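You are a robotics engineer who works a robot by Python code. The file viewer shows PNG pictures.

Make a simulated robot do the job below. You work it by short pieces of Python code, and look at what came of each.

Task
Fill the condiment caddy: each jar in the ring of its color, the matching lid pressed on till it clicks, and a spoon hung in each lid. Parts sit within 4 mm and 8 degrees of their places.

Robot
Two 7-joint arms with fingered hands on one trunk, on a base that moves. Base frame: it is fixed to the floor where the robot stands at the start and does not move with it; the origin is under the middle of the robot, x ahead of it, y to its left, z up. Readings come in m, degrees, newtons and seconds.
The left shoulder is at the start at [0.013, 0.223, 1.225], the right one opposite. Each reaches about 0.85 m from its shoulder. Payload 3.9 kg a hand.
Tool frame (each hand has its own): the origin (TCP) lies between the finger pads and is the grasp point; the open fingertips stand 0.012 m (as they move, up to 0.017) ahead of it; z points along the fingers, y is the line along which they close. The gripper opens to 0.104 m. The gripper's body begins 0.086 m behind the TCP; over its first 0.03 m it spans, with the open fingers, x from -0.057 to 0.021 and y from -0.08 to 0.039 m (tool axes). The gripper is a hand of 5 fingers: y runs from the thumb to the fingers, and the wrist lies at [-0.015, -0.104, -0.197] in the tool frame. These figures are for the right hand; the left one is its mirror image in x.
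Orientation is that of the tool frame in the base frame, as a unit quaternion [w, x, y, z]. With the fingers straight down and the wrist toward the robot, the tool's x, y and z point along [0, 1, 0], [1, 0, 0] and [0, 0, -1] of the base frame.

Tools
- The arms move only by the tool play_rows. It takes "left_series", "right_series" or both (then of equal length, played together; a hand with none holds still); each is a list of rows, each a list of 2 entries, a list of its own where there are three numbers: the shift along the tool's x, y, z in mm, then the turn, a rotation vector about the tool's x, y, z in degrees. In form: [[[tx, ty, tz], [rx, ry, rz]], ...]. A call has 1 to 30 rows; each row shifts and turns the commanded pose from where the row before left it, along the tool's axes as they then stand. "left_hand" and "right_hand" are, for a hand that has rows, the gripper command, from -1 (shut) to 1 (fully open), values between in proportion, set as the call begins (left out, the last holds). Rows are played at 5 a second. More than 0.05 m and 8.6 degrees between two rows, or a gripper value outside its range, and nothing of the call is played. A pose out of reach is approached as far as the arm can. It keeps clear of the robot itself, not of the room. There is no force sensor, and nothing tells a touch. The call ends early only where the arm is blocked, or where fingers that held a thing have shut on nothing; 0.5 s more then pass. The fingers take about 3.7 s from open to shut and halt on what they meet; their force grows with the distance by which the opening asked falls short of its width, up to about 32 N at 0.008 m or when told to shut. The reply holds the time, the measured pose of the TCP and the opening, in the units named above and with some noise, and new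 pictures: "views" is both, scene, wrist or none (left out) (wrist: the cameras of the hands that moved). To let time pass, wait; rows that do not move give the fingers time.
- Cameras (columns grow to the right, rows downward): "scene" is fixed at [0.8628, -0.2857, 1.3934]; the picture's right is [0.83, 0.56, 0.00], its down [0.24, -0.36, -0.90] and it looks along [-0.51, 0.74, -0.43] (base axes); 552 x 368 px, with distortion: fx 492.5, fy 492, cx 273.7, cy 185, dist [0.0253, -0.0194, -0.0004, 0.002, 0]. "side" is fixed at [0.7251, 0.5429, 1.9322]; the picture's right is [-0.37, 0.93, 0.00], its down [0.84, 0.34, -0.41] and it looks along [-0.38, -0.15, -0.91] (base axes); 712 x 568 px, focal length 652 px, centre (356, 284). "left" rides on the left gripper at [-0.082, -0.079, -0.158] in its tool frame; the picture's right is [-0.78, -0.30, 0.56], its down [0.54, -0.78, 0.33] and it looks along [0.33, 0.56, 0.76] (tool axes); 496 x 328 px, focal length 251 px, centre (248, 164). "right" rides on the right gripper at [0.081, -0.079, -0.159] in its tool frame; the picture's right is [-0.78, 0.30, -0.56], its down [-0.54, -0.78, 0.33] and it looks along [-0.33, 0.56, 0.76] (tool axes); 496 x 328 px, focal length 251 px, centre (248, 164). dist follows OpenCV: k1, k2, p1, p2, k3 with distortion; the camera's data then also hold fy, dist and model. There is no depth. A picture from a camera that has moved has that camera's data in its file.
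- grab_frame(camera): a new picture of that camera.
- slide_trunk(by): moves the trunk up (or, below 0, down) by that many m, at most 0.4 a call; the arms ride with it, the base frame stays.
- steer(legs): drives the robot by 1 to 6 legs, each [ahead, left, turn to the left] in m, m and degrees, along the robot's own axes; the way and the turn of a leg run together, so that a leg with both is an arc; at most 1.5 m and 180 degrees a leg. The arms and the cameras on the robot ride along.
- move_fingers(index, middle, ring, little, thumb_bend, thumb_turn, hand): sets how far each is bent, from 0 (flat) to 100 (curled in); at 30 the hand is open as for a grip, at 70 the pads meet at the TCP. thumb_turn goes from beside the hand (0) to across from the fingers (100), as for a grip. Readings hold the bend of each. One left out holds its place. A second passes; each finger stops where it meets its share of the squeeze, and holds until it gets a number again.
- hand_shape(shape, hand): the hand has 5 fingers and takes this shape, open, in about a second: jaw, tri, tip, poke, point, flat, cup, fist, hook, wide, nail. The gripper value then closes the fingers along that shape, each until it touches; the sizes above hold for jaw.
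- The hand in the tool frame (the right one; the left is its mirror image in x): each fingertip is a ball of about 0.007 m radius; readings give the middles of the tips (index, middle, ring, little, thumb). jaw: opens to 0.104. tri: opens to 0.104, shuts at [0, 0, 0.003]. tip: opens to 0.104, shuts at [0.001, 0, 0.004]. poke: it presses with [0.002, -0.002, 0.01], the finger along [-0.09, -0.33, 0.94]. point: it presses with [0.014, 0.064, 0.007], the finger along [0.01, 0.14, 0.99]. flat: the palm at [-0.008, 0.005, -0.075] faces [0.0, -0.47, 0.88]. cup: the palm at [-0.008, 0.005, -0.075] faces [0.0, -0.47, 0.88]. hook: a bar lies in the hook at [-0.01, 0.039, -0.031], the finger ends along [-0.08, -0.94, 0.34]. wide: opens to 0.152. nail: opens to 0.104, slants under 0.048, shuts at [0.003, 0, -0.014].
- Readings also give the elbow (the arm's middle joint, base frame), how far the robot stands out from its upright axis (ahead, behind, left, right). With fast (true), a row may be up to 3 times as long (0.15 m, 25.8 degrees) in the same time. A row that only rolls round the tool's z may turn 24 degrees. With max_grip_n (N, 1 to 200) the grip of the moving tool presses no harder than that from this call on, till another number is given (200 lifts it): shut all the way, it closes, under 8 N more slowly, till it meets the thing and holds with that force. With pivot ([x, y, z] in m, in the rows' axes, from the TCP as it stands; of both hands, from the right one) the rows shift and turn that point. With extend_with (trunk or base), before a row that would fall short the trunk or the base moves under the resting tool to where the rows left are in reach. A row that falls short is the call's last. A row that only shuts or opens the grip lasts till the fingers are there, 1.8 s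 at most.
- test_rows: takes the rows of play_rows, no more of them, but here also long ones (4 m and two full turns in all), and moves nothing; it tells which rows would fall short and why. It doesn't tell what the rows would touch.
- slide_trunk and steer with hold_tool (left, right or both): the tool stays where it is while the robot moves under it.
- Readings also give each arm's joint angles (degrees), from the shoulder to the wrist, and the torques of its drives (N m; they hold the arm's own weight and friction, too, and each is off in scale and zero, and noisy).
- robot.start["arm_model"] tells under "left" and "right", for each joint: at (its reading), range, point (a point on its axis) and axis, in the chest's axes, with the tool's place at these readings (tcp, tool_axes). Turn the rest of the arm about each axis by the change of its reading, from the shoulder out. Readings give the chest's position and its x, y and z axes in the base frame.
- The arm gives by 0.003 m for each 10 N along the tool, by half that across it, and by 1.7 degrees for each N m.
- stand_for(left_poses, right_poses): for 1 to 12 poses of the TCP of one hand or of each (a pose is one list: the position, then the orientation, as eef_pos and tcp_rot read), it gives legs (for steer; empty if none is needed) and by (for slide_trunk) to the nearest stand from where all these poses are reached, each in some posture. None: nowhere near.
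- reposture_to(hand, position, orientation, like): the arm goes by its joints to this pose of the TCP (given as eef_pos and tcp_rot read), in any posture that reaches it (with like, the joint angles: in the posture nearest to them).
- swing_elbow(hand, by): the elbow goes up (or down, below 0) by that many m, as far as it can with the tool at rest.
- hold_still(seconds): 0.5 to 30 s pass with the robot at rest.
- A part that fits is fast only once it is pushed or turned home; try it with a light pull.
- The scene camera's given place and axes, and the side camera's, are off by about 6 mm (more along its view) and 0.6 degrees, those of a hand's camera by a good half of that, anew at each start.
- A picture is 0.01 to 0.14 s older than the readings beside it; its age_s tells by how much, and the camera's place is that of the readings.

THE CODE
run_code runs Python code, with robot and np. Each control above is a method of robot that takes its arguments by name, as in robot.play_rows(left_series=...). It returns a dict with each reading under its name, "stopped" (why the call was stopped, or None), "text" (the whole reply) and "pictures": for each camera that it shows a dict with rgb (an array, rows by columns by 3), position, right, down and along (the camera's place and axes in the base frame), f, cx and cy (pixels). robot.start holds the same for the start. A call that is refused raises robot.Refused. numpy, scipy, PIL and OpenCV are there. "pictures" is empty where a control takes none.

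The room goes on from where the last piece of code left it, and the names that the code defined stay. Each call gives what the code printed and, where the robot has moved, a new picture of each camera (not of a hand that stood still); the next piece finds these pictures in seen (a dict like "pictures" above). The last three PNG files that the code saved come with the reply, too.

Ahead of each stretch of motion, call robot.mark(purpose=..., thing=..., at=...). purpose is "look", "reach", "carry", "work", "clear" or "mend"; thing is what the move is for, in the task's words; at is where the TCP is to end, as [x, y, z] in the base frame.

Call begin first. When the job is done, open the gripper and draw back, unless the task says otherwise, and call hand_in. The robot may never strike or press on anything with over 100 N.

Request:
begin()

```text
The code runs in /workdir/runs/start0.
time: 0.0
left_eef_pos: [0.3789, 0.4272, 1.137]
left_tcp_rot: [0.001, 0.706, 0.708, -0.001]
left_grip_width: 0.1035
left_shape: jaw
left_bend: [30.0, 30.0, 30.0, 30.0, 30.0, 97.0]
left_fingertips: [[-0.0055, 0.0581, 0.0035], [0.0116, 0.0591, 0.005], [0.0286, 0.0601, 0.0002], [0.0427, 0.057, -0.0189], [0.0002, -0.059, 0.0018]]
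left_joint angles: [11.5, 78.5, 20.0, 118.5, 77.7, -89.2, 24.1]
left_joint torques: [5.9, 13.44, 6.27, 0.36, -0.39, 0.75, 0.0]
left_elbow: [0.0418, 0.5454, 1.1714]
right_eef_pos: [0.2971, 0.0568, 1.3073]
right_tcp_rot: [0.0, 0.708, 0.707, 0.0]
right_grip_width: 0.1035
right_shape: jaw
right_bend: [30.0, 30.0, 30.0, 30.0, 30.0, 97.0]
right_fingertips: [[0.0063, 0.0579, 0.0022], [-0.0101, 0.0591, 0.0039], [-0.0282, 0.0586, 0.0], [-0.0436, 0.0572, -0.0188], [0.0, -0.0593, 0.0031]]
right_joint angles: [145.1, 10.7, -86.9, 103.4, -71.9, 92.0, -86.4]
right_joint torques: [9.21, 3.44, 4.6, -4.92, -0.56, -0.1, 0.02]
right_elbow: [0.2003, -0.2624, 1.4891]
trunk travel left (down, up): [-0.339, 0.052]
robot x, y, heading: [-0.0015, 0.0009, -0.2]
stands out: [0.455, 0.343, 0.618, 0.313]
chest position: [-0.0278, 0.0031, 1.2248]
chest axes: [[0.9999, 0.0, -0.0111], [0.0, 1.0, -0.0022], [0.0111, 0.0022, 0.9999]]
at 0 s; pictures: scene, right, left, side
```

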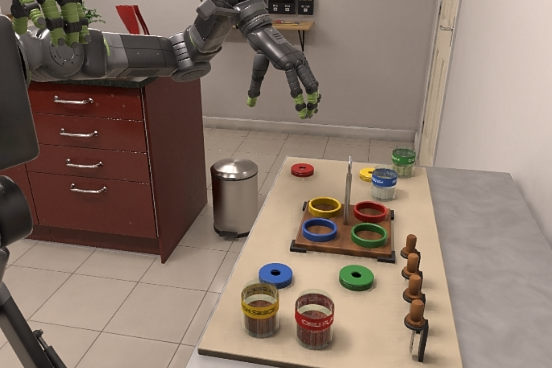

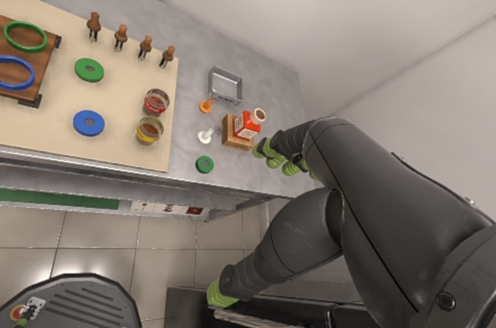

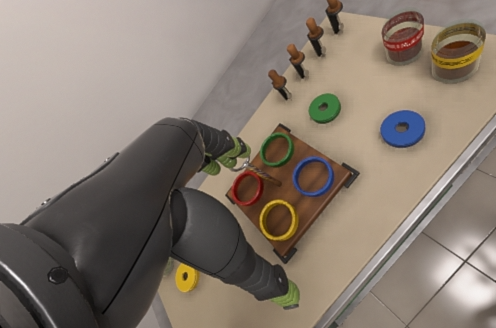

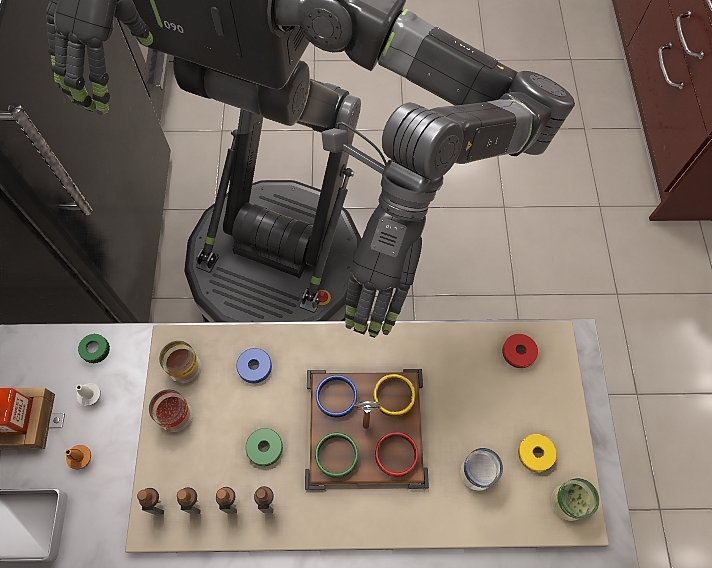

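```python
import numpy as np, cv2
from PIL import Image
print(robot.start.keys())
for k,v in robot.start['pictures'].items():
    print(k,{a:(b if a!='rgb' else b.shape) for a,b in v.items()})
print(robot.start['arm_model'])
def crop(p,box,s,name):
    im=Image.fromarray(p['rgb']).crop(box); im=im.resize((im.width*s,im.height*s),Image.LANCZOS); im.save(name)
P=robot.start['pictures']
crop(P['scene'],(190,130,470,368),4,'a.png')
crop(P['side'],(110,310,370,560),4,'b.png')
crop(P['side'],(290,310,630,560),4,'c.png')
```

```text
dict_keys(['stopped', 'text', 'time', 'left_eef_pos', 'left_tcp_rot', 'left_grip_width', 'left_shape', 'left_bend', 'left_fingertips', 'left_joint angles', 'left_joint torques', 'left_elbow', 'right_eef_pos', 'right_tcp_rot', 'right_grip_width', 'right_shape', 'right_bend', 'right_fingertips', 'right_joint angles', 'right_joint torques', 'right_elbow', 'trunk travel left (down, up)', 'robot x, y, heading', 'stands out', 'chest position', 'chest axes', 'pictures', 'arm_model'])
scene {'position': array([ 0.8628, -0.2857,  1.3934]), 'right': array([0.8251, 0.565 , 0.    ]), 'down': array([ 0.2449, -0.3576, -0.9012]), 'along': array([-0.5091,  0.7436, -0.4334]), 'f': 492.5, 'cx': 273.7, 'cy': 185.0, 'fy': 492.0, 'dist': array([ 0.0253, -0.0194, -0.0004,  0.002 ,  0.    ]), 'model': 'radial', 'age_s': 0.022, 'rgb': (368, 552, 3)}
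right {'position': array([0.2188, 0.1372, 1.4653]), 'right': array([ 0.2933, -0.7774,  0.5565]), 'down': array([-0.7776, -0.5325, -0.3342]), 'along': array([ 0.5562, -0.3347, -0.7607]), 'f': 250.7, 'cx': 248.0, 'cy': 164.0, 'age_s': 0.033, 'rgb': (328, 496, 3)}
left {'position': array([0.2991, 0.3479, 1.2946]), 'right': array([-0.2943, -0.7778, -0.5554]), 'down': array([-0.7779,  0.5326, -0.3336]), 'along': array([ 0.5553,  0.3339, -0.7618]), 'f': 250.7, 'cx': 248.0, 'cy': 164.0, 'age_s': 0.04, 'rgb': (328, 496, 3)}
side {'position': array([0.7251, 0.5429, 1.9322]), 'right': array([-0.3741,  0.9274,  0.    ]), 'down': array([ 0.8448,  0.3408, -0.4126]), 'along': array([-0.3827, -0.1544, -0.9109]), 'f': 652.3, 'cx': 356.0, 'cy': 284.0, 'age_s': 0.025, 'rgb': (568, 712, 3)}
{'left': {'at': [11.49, 78.46, 19.98, 118.51, 77.68, -89.22, 24.09], 'range': [[-66.0, 170.0], [-23.0, 147.0], [-147.0, 147.0], [2.0, 144.0], [-164.0, 164.0], [-115.0, 115.0], [-172.0, 172.0]], 'point': [[0.0402, 0.1509, 0.0009], [0.0402, 0.2204, 0.0011], [0.0441, 0.3167, -0.018], [0.0703, 0.5428, -0.0521], [0.15, 0.5211, 0.0022], [0.3004, 0.4371, 0.1143], [0.334, 0.4373, 0.0708]], 'axis': [[0.0, -1.0, -0.0022], [0.98, -0.0004, 0.199], [-0.0398, -0.9802, 0.1939], [0.5182, -0.1861, -0.8348], [-0.7318, 0.4088, -0.5454], [-0.3221, -0.9126, -0.2519], [-0.6105, -0.0032, 0.792]], 'slides': [False, False, False, False, False, False, False], 'tcp': [0.4071, 0.4228, -0.0818], 'tool_axes': [[-0.0013, 1.0, 0.003], [0.9999, 0.0013, 0.011], [0.011, 0.003, -0.9999]]}, 'right': {'at': [145.07, 10.71, -86.94, 103.36, -71.9, 91.95, -86.42], 'range': [[-66.0, 170.0], [-23.0, 147.0], [-147.0, 147.0], [2.0, 144.0], [-164.0, 164.0], [-115.0, 115.0], [-172.0, 172.0]], 'point': [[0.0402, -0.1562, 0.0003], [0.0402, -0.2257, 0.0001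], [0.0955, -0.2442, 0.0792], [0.2258, -0.2676, 0.2675], [0.2304, -0.1701, 0.2835], [0.2161, 0.035, 0.2822], [0.2497, 0.0352, 0.2386]], 'axis': [[0.0, -1.0, -0.0022], [0.8197, 0.0013, -0.5728], [0.5628, -0.1876, 0.805], [-0.8242, -0.0538, 0.5637], [-0.0693, 0.9976, -0.0062], [-0.7902, -0.0587, -0.61], [0.6109, 0.0034, -0.7917]], 'slides': [False, False, False, False, False, False, False], 'tcp': [0.3228, 0.0509, 0.0862], 'tool_axes': [[0.0009, 1.0, 0.005], [0.9999, -0.001, 0.0114], [0.0114, 0.005, -0.9999]]}}
at 0 s; pictures: a.png, b.png, c.png
```

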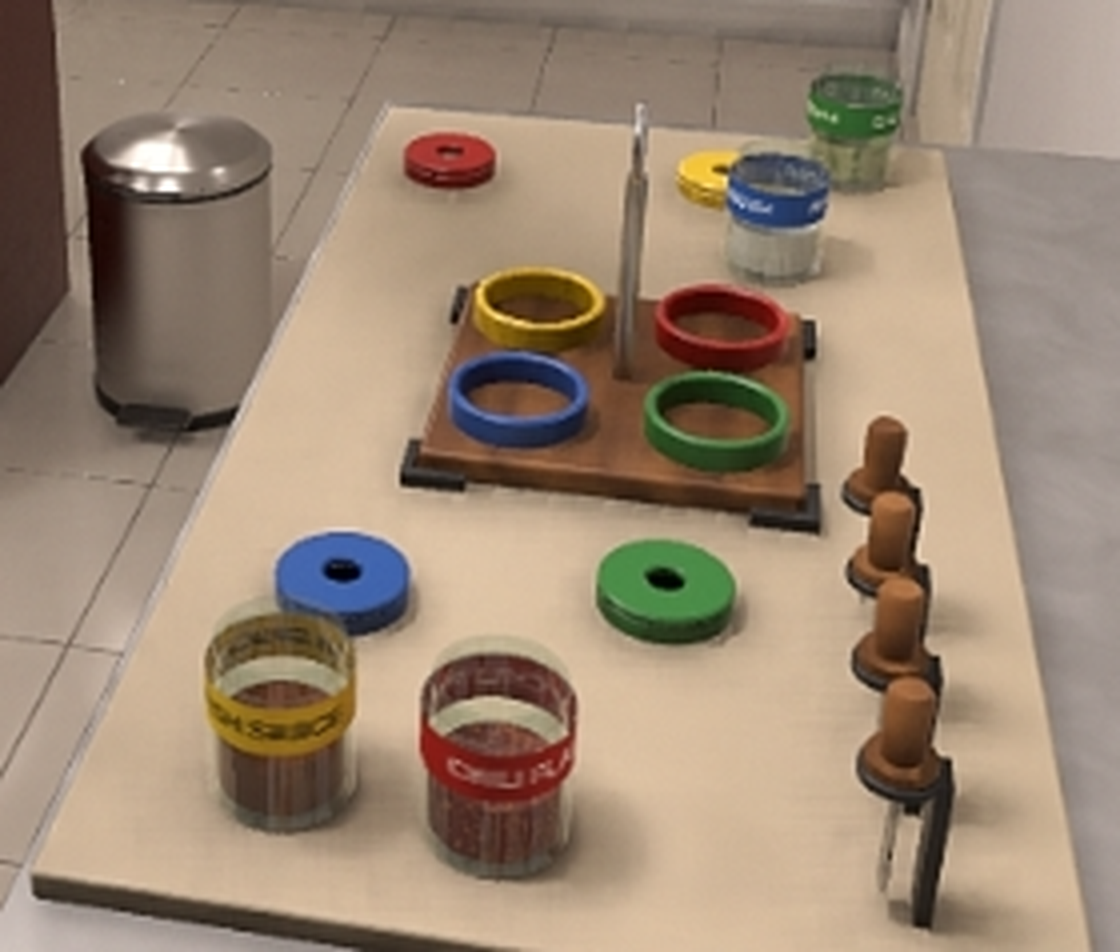

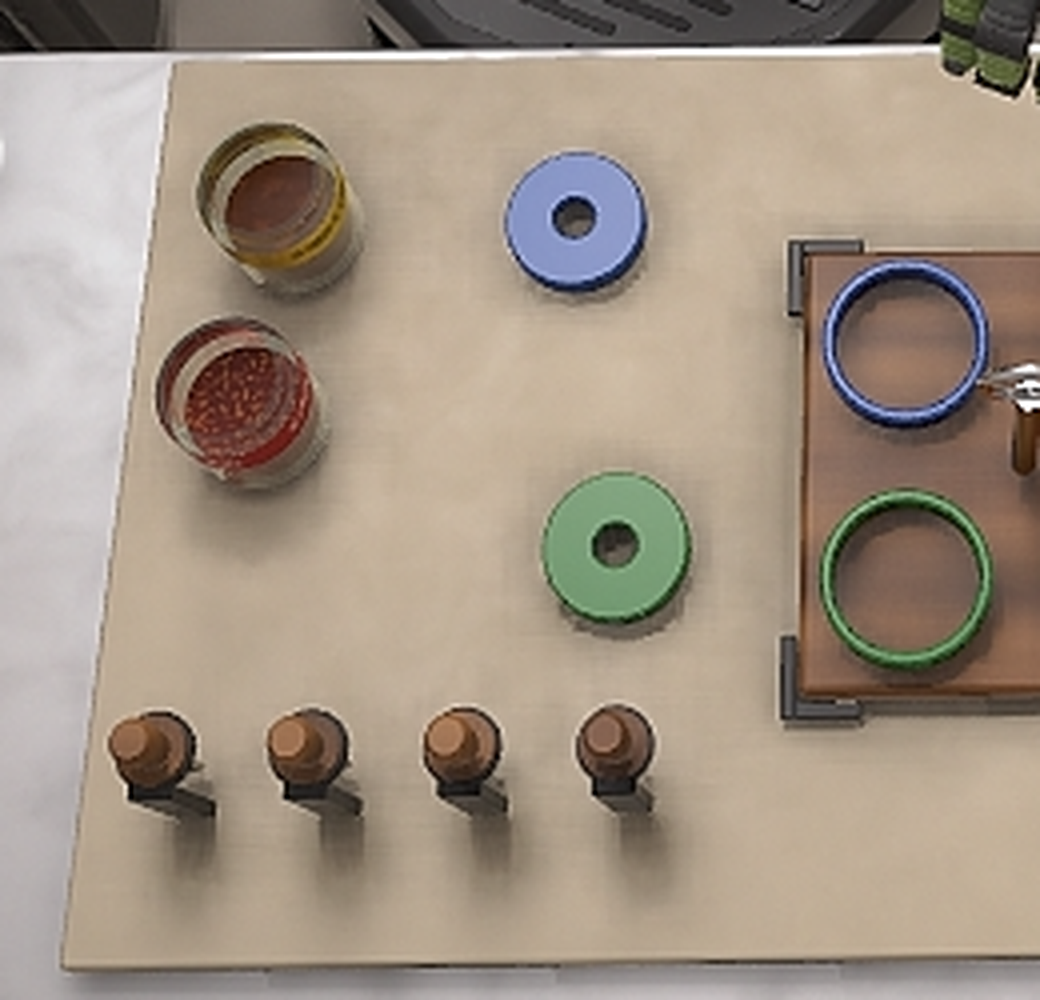

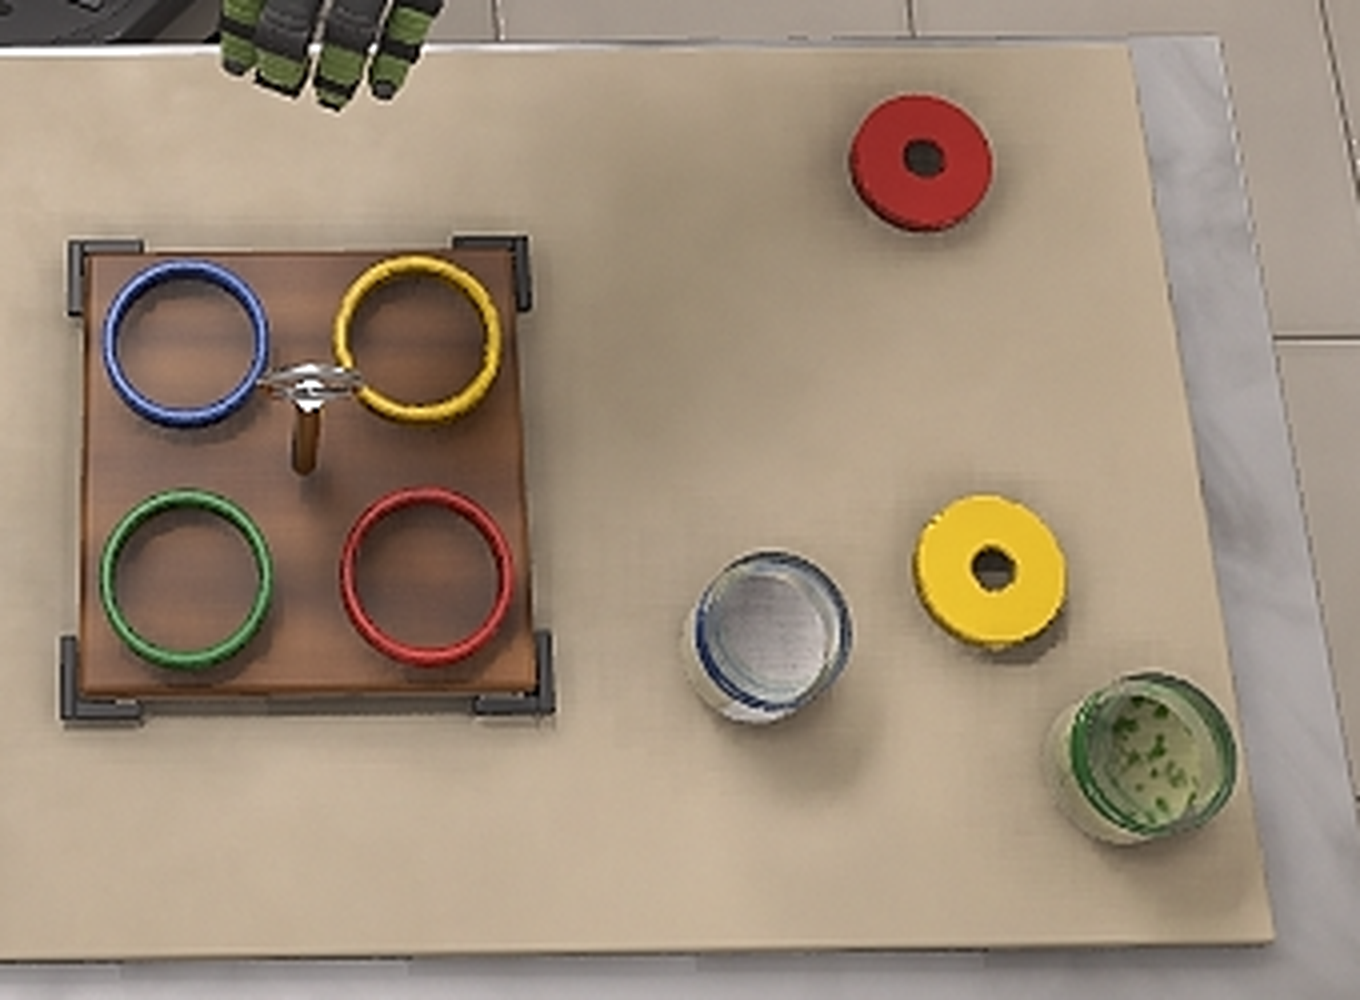

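```python
def avg(cam,n=6):
    ps=[robot.grab_frame(camera=cam)['pictures'][cam] for _ in range(n)]
    p=dict(ps[-1]); p['rgb']=np.mean([q['rgb'].astype(float) for q in ps],0).round().astype(np.uint8)
    for k in ['position','right','down','along']:
        p[k]=np.mean([q[k] for q in ps],0)
    return p
A0={c:avg(c) for c in ['scene','side','left','right']}
r=robot.grab_frame(camera='left'); print(r['text'])
crop(A0['left'],(200,0,496,280),4,'a.png')
crop(A0['right'],(0,0,280,200),4,'b.png')
crop(A0['scene'],(220,220,450,368),6,'c.png')
```

```text
taken
at 0 s; pictures: a.png, b.png, c.png
```

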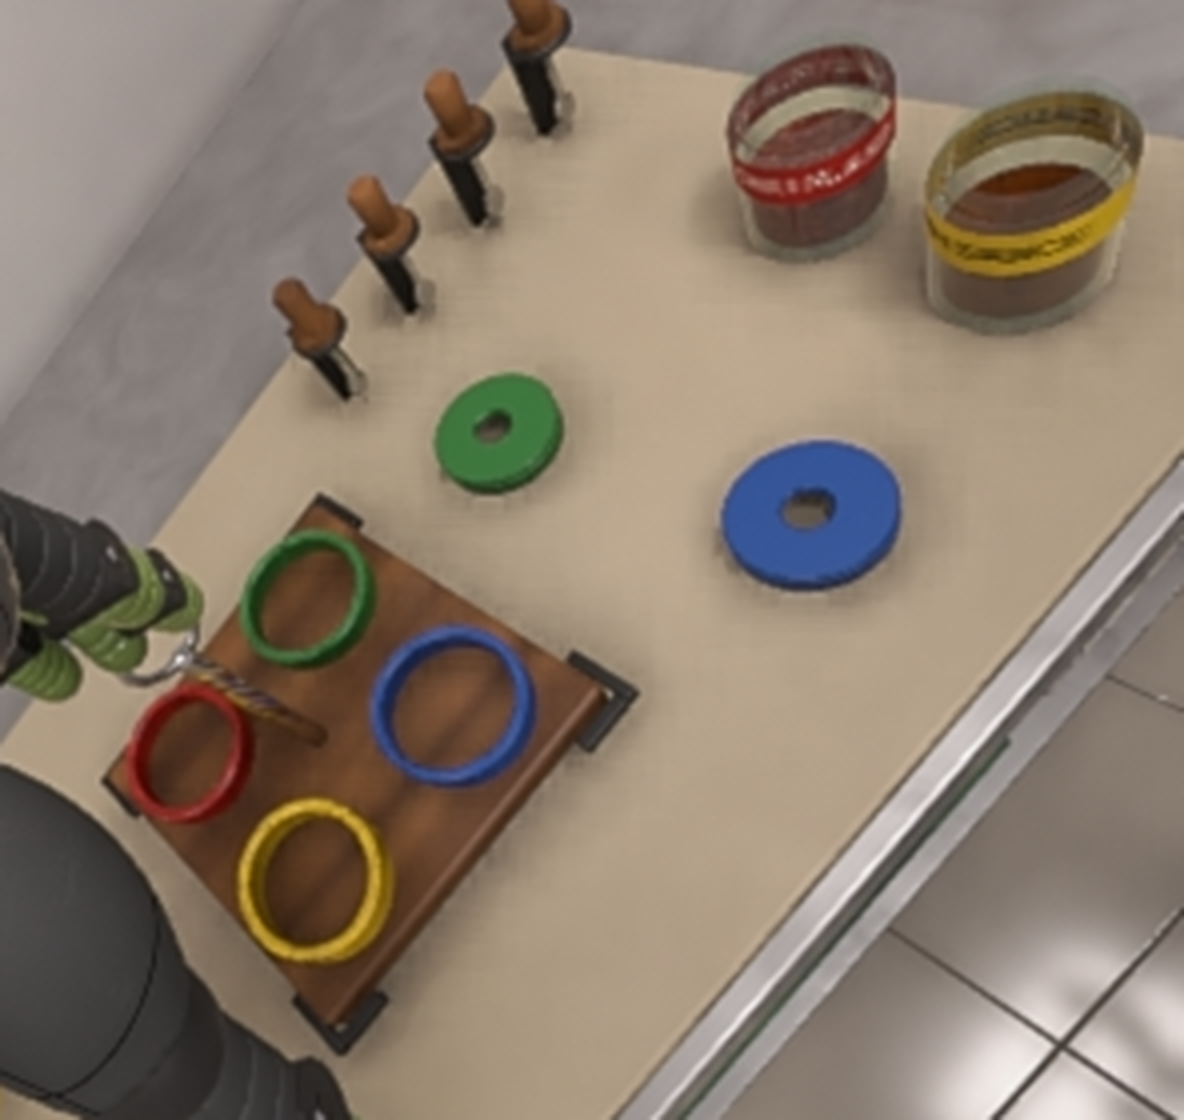

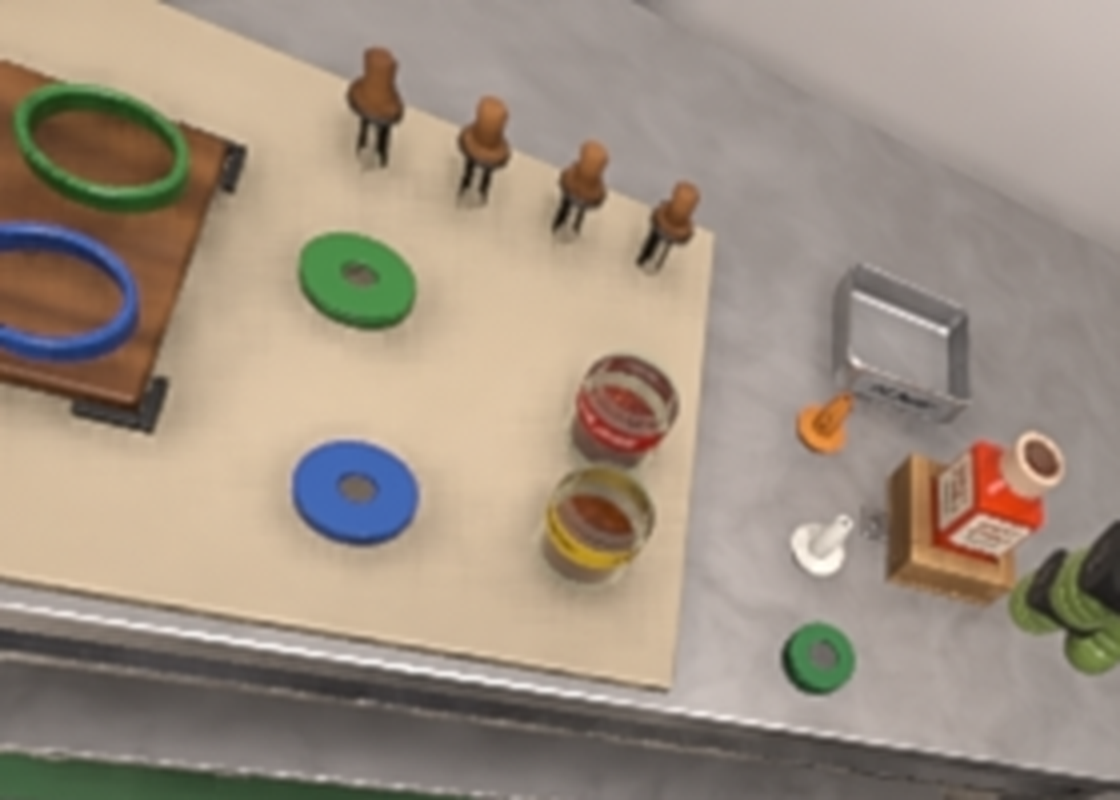

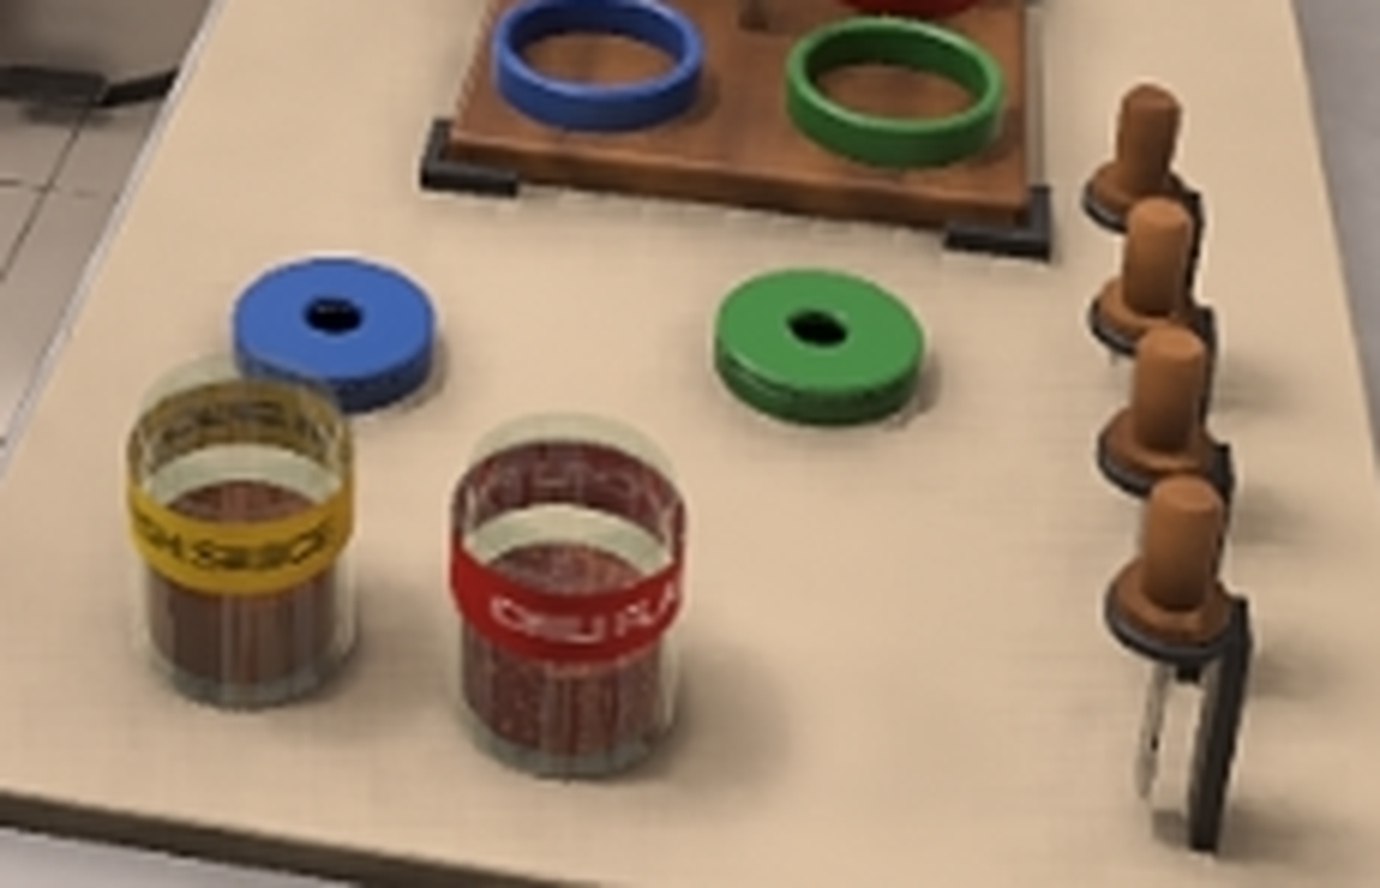

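```python
from scipy.spatial.transform import Rotation as Rot
from scipy.optimize import least_squares
np.set_printoptions(precision=4,suppress=True,linewidth=160)
def camR(p):
    M=np.stack([p['right'],p['down'],p['along']],1); U,_,V=np.linalg.svd(M); return U@V
def proj(p,X):
    X=np.atleast_2d(X); c=(X-p['position'])@camR(p); x=c[:,0]/c[:,2]; y=c[:,1]/c[:,2]
    if 'dist' in p:
        k1,k2,p1,p2,k3=p['dist']; r2=x*x+y*y; f=1+k1*r2+k2*r2**2+k3*r2**3
        x,y=x*f+2*p1*x*y+p2*(r2+2*x*x), y*f+p1*(r2+2*y*y)+2*p2*x*y
    return np.stack([p['cx']+p['f']*x,p['cy']+p.get('fy',p['f'])*y],1)
def ray(p,uv):
    x=(uv[0]-p['cx'])/p['f']; y=(uv[1]-p['cy'])/p.get('fy',p['f'])
    if 'dist' in p:
        K=np.array([[p['f'],0,p['cx']],[0,p['fy'],p['cy']],[0,0,1]])
        x,y=cv2.undistortPoints(np.array([[uv]],float),K,p['dist'])[0,0]
    d=camR(p)@np.array([x,y,1]); return d/np.linalg.norm(d)
def onz(p,uv,z):
    d=ray(p,uv); return p['position']+d*(z-p['position'][2])/d[2]
def tri(obs):
    A=np.zeros((3,3)); b=np.zeros(3)
    for p,uv in obs:
        d=ray(p,uv); M=np.eye(3)-np.outer(d,d); A+=M; b+=M@p['position']
    return np.linalg.solve(A,b)
def adj(p,d):
    q=dict(p); R0=camR(p); R=R0@Rot.from_rotvec(d[3:6]).as_matrix()
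    q['position']=p['position']+R0@d[:3]; q['right'],q['down'],q['along']=R.T; return q
S1=lambda x,y:(190+x/4,130+y/4); S2=lambda x,y:(220+x/6,220+y/6)
D1=lambda x,y:(110+x/4,310+y/4); D2=lambda x,y:(290+x/4,310+y/4)
L1=lambda x,y:(200+x/4,y/4); R1=lambda x,y:(x/4,y/4)
OB={
'lidB':dict(scene=S2(333,314),side=D1(574,217),left=L1(808,508),right=R1(357,487)),
'lidG':dict(scene=S2(817,327),side=D1(615,544),left=L1(492,426),right=R1(359,273)),
'lidR':dict(scene=S1(450,151),side=D2(923,158)),
'sp1':dict(scene=S2(1184,494),side=D1(128,741),right=R1(686,191)),
'sp2':dict(scene=S2(1172,343),side=D1(288,739),left=L1(441,83),right=R1(594,151)),
'sp3':dict(scene=S2(1161,214),side=D1(446,737),left=L1(364,189),right=R1(492,106)),
'sp4':dict(scene=S2(1151,99),side=D1(603,734),left=L1(289,292),right=R1(379,57)),
'bc_nr':dict(scene=S1(32,875),side=D1(174,62),right=R1(671,686)),
'bc_fr':dict(side=D1(63,966),left=L1(532,45),right=R1(713,234)),
'bc_nl':dict(scene=S1(388,106),side=D2(1128,44)),
'bc_fl':dict(scene=S1(943,151),side=D2(1274,940)),
'rB':dict(scene=S1(519,388),side=D1(906,340),left=L1(454,704)),
'rG':dict(scene=S1(717,409),side=D1(906,577),left=L1(306,596),right=R1(102,140)),
'rY':dict(scene=S1(541,297),side=D2(418,337),left=L1(313,880)),
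'rR':dict(scene=S1(723,315),side=D2(428,575),left=L1(186,752)),
'postb':dict(scene=S1(623,373),side=D2(303,464),left=L1(316,735)),
}
def BA(OB,cams,verbose=True):
    names=list(OB); cn=list(cams)
    X0=np.array([tri([(cams[c],uv) for c,uv in OB[n].items()]) for n in names])
    def res(v):
        d=v[:6*len(cn)].reshape(-1,6); X=v[6*len(cn):].reshape(-1,3); out=[]
        cc={c:adj(cams[c],d[i]) for i,c in enumerate(cn)}
        for n,x in zip(names,X):
            for c,uv in OB[n].items(): out+=list((proj(cc[c],x)[0]-uv)/0.5)
        for i,c in enumerate(cn):
            k=1 if c in('scene','side') else .55
            out+=list(d[i,:3]/(np.array([.0035,.0035,.006])*k))+list(d[i,3:]/(np.radians(.35)*k))
        return np.array(out)
    s=least_squares(res,np.r_[np.zeros(6*len(cn)),X0.ravel()],x_scale=.001)
    d=s.x[:6*len(cn)].reshape(-1,6); X=s.x[6*len(cn):].reshape(-1,3)
    cc={c:adj(cams[c],d[i]) for i,c in enumerate(cn)}
    if verbose:
        for i,c in enumerate(cn): print(c,d[i,:3]*1000,np.degrees(d[i,3:]))
        for n,x,x0 in zip(names,X,X0): print(n,x,x0,{c:(proj(cc[c],x)[0]-uv).round(1) for c,uv in OB[n].items()})
    return dict(zip(cn,d)),dict(zip(names,X))
DC,XP=BA(OB,A0)
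C0={c:adj(A0[c],DC[c]) for c in A0}
```

```text
scene [-1.948  -0.5685 -6.9977] [-0.2824 -0.1647  0.065 ]
side [ 1.1108 -2.6992  1.892 ] [ 0.2471  0.0638 -0.2487]
left [-1.241  -0.9797  1.7453] [-0.0569 -0.1479 -0.0393]
right [-0.9072  0.6269  1.8389] [-0.2086 -0.0145  0.0161]
lidB [0.4826 0.2672 0.9045] [0.485  0.2679 0.9063] {'scene': array([0.1, 0. ]), 'side': array([0.1, 0.2]), 'left': array([ 0.4, -0.1]), 'right': array([-0.3, -0.2])}
lidG [0.596  0.3396 0.9043] [0.5987 0.3402 0.9061] {'scene': array([ 0.4, -0.4]), 'side': array([-0.1,  0.3]), 'left': array([0.8, 0.2]), 'right': array([-0.2,  0. ])}
lidR [0.2909 0.6659 0.9017] [0.3007 0.6645 0.9092] {'scene': array([-0., -0.]), 'side': array([-0.,  0.])}
sp1 [0.7299 0.2276 0.983 ] [0.733  0.229  0.9867] {'scene': array([0.2, 0.2]), 'side': array([ 0.2, -0.3]), 'right': array([ 0.3, -0.3])}
sp2 [0.7087 0.2785 0.9827] [0.7111 0.2786 0.9844] {'scene': array([0. , 0.1]), 'side': array([-0.1, -0.1]), 'left': array([0.1, 0.2]), 'right': array([ 0.1, -0.3])}
sp3 [0.6875 0.3291 0.982 ] [0.6901 0.3294 0.9836] {'scene': array([-0. , -0.1]), 'side': array([-0.,  0.]), 'left': array([0. , 0.1]), 'right': array([0., 0.])}
sp4 [0.666  0.3795 0.9819] [0.6688 0.38   0.9832] {'scene': array([-0.1, -0.1]), 'side': array([0.1, 0.2]), 'left': array([ 0. , -0.1]), 'right': array([0.1, 0.1])}
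bc_nr [0.482  0.0751 0.89  ] [0.4864 0.0774 0.8944] {'scene': array([-0.3, -0.1]), 'side': array([-0.2,  0.3]), 'right': array([-0.3, -0.1])}
bc_fr [0.8101 0.213  0.8869] [0.8164 0.2115 0.884 ] {'side': array([-0.3, -0.2]), 'left': array([-0.7,  0.1]), 'right': array([-0.1,  0.5])}
bc_nl [0.2012 0.7348 0.8867] [0.2121 0.7328 0.8947] {'scene': array([0.2, 0.1]), 'side': array([-0. , -0.2])}
bc_fl [0.5305 0.8754 0.8843] [0.5383 0.8713 0.8932] {'scene': array([0.1, 0. ]), 'side': array([ 0. , -0.1])}
rB [0.4816 0.4144 0.9189] [0.4849 0.4148 0.9204] {'scene': array([-0.5,  0.4]), 'side': array([-0.1, -0.1]), 'left': array([-0.6, -0.1])}
rG [0.5667 0.4505 0.9194] [0.5695 0.4512 0.9206] {'scene': array([ 0. , -0.1]), 'side': array([ 0. , -0.1]), 'left': array([-0.4,  0.1]), 'right': array([0.2, 0.3])}
rY [0.4458 0.4995 0.9191] [0.4492 0.5001 0.9204] {'scene': array([-0.5,  0.3]), 'side': array([ 0.2, -0. ]), 'left': array([-0.3, -0.3])}
rR [0.531  0.5356 0.9189] [0.5343 0.5359 0.9199] {'scene': array([0. , 0.1]), 'side': array([ 0. , -0.1]), 'left': array([-0.2, -0. ])}
postb [0.5074 0.4754 0.9076] [0.5107 0.4757 0.9087] {'scene': array([ 0.4, -0.3]), 'side': array([0.2, 0.1]), 'left': array([ 0.6, -0. ])}
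at 0 s; pictures: none, as the robot has not moved
```

```python
crop(A0['scene'],(280,140,430,270),8,'a.png')
crop(A0['scene'],(230,255,345,355),10,'b.png')
crop(A0['scene'],(330,225,445,368),8,'c.png')
```

```text
at 0 s; pictures: a.png, b.png, c.png
```

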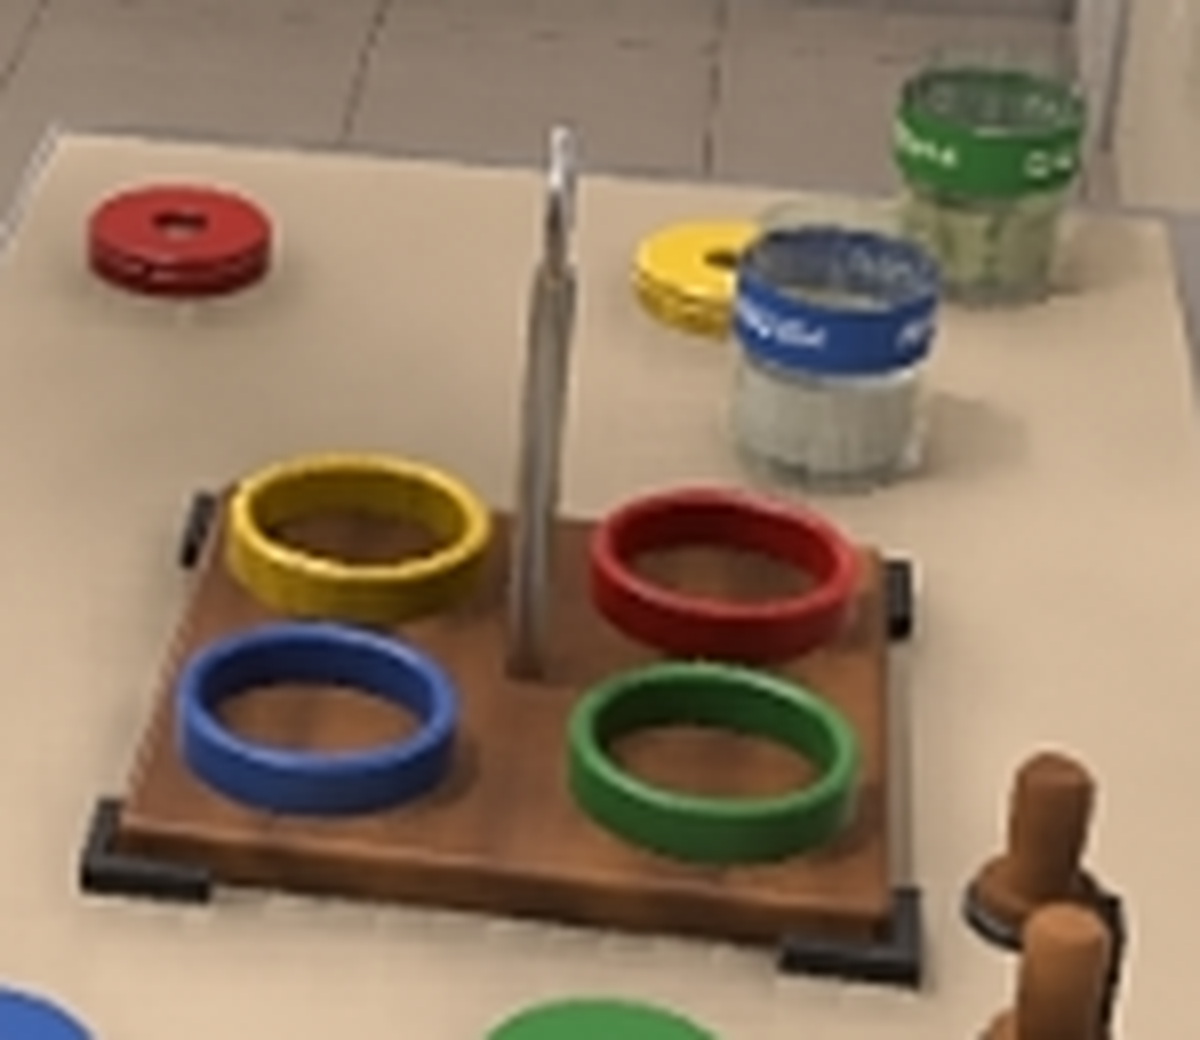

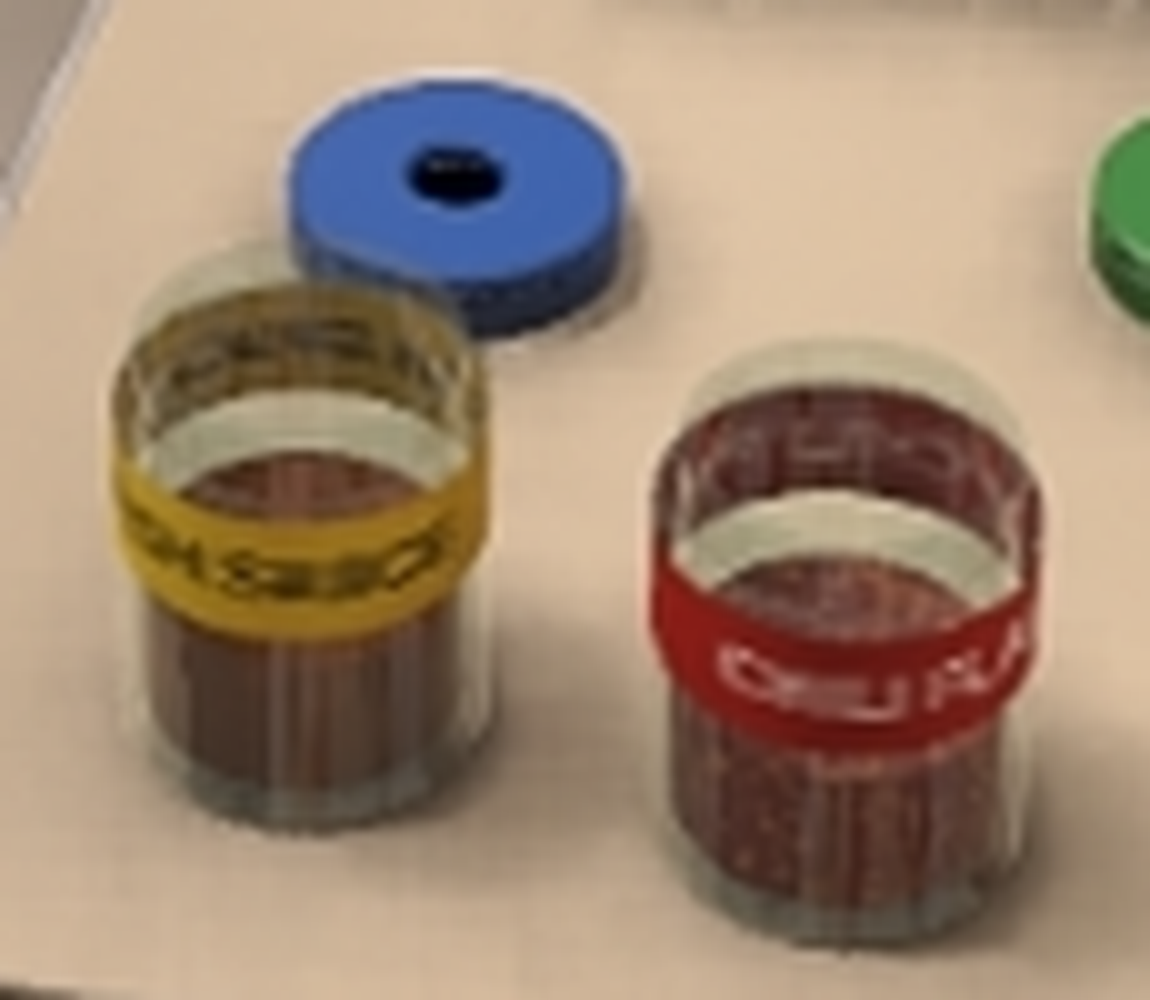

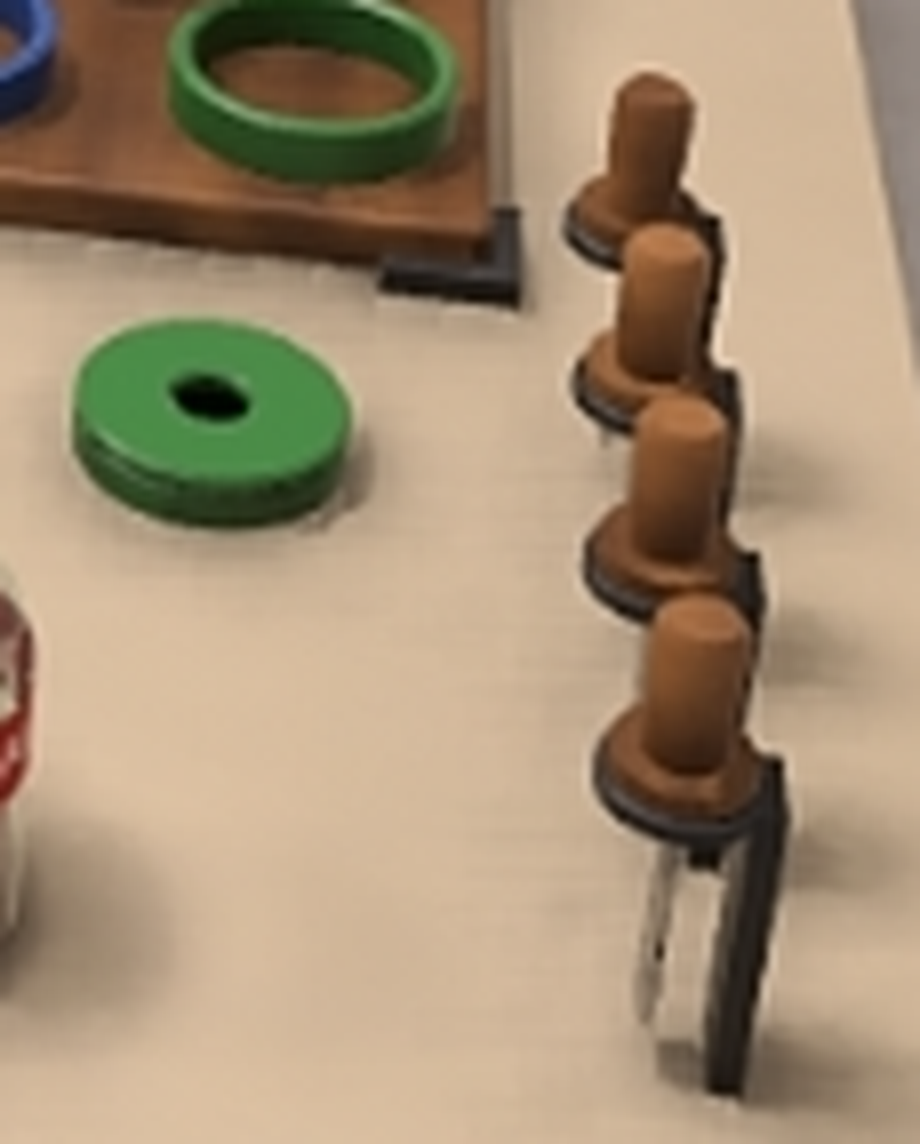

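```python
from PIL import ImageDraw
from scipy.ndimage import map_coordinates, gaussian_filter
def circ(c,r,n=72,a0=0,a1=2*np.pi):
    t=np.linspace(a0,a1,n); return np.array(c)+np.stack([r*np.cos(t),r*np.sin(t),0*t],1)
def over(p,box,s,curves,name=None,pts=None):
    box=tuple(int(b) for b in box)
    im=Image.fromarray(p['rgb']).crop(box); im=im.resize((im.width*s,im.height*s),Image.BICUBIC); d=ImageDraw.Draw(im)
    cols=['cyan','magenta','white','orange','lime']
    for i,cv in enumerate(curves):
        uv=(proj(p,cv)-box[:2])*s
        for u,v in uv: d.ellipse([u-1,v-1,u+1,v+1],fill=cols[i%5])
    if name: im.save(name)
    return im
def around(p,X,half,size,curves):
    uv=proj(p,X)[0]; dist=(np.array(X)-p['position'])@p['along']; h=int(np.ceil(half*p['f']/dist)); s=max(1,int(round(size/(2*h))))
    return over(p,(uv[0]-h,uv[1]-h,uv[0]+h,uv[1]+h),s,curves).resize((size,size))
def sheet(ims,name,nc=None):
    nc=nc or len(ims); w=max(i.width for i in ims); h=max(i.height for i in ims)
    o=Image.new('RGB',(w*nc,h*((len(ims)+nc-1)//nc)))
    for k,i in enumerate(ims): o.paste(i,(w*(k%nc),h*(k//nc)))
    o.save(name)
S3=lambda x,y:(280+x/8,140+y/8); S4=lambda x,y:(230+x/10,255+y/10)
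J={}
J['Y']=tri([(C0['scene'],S4(302,400)),(C0['side'],D1(270,190)),(C0['left'],L1(1036,162)),(C0['right'],R1(601,508))])
J['R']=tri([(C0['scene'],S4(848,512)),(C0['side'],D1(232,388)),(C0['left'],L1(812,108)),(C0['right'],R1(628,396))])
J['B']=tri([(C0['scene'],S3(838,268)),(C0['side'],D2(777,625))])
J['G']=tri([(C0['scene'],S3(990,102)),(C0['side'],D2(1160,753))])
print(J)
print('post top',tri([(C0['scene'],S3(561,128)),(C0['side'],D2(311,368))]))
ims=[]
for k in 'YRBG':
    c=J[k]; cv=[circ(c,.029),circ([c[0],c[1],.888],.028),circ(c+[0,0,.008],.028)]
    for cam in ['scene','side']: ims.append(around(C0[cam],c-[0,0,.025],.06,400,cv))
sheet(ims,'a.png',4)
```

```text
{'Y': array([0.5272, 0.1616, 0.9468]), 'R': array([0.6028, 0.1861, 0.9455]), 'B': array([0.5042, 0.6619, 0.9426]), 'G': array([0.4936, 0.8044, 0.941 ])}
post top [0.5057 0.4748 1.0492]
at 0 s; pictures: a.png
```

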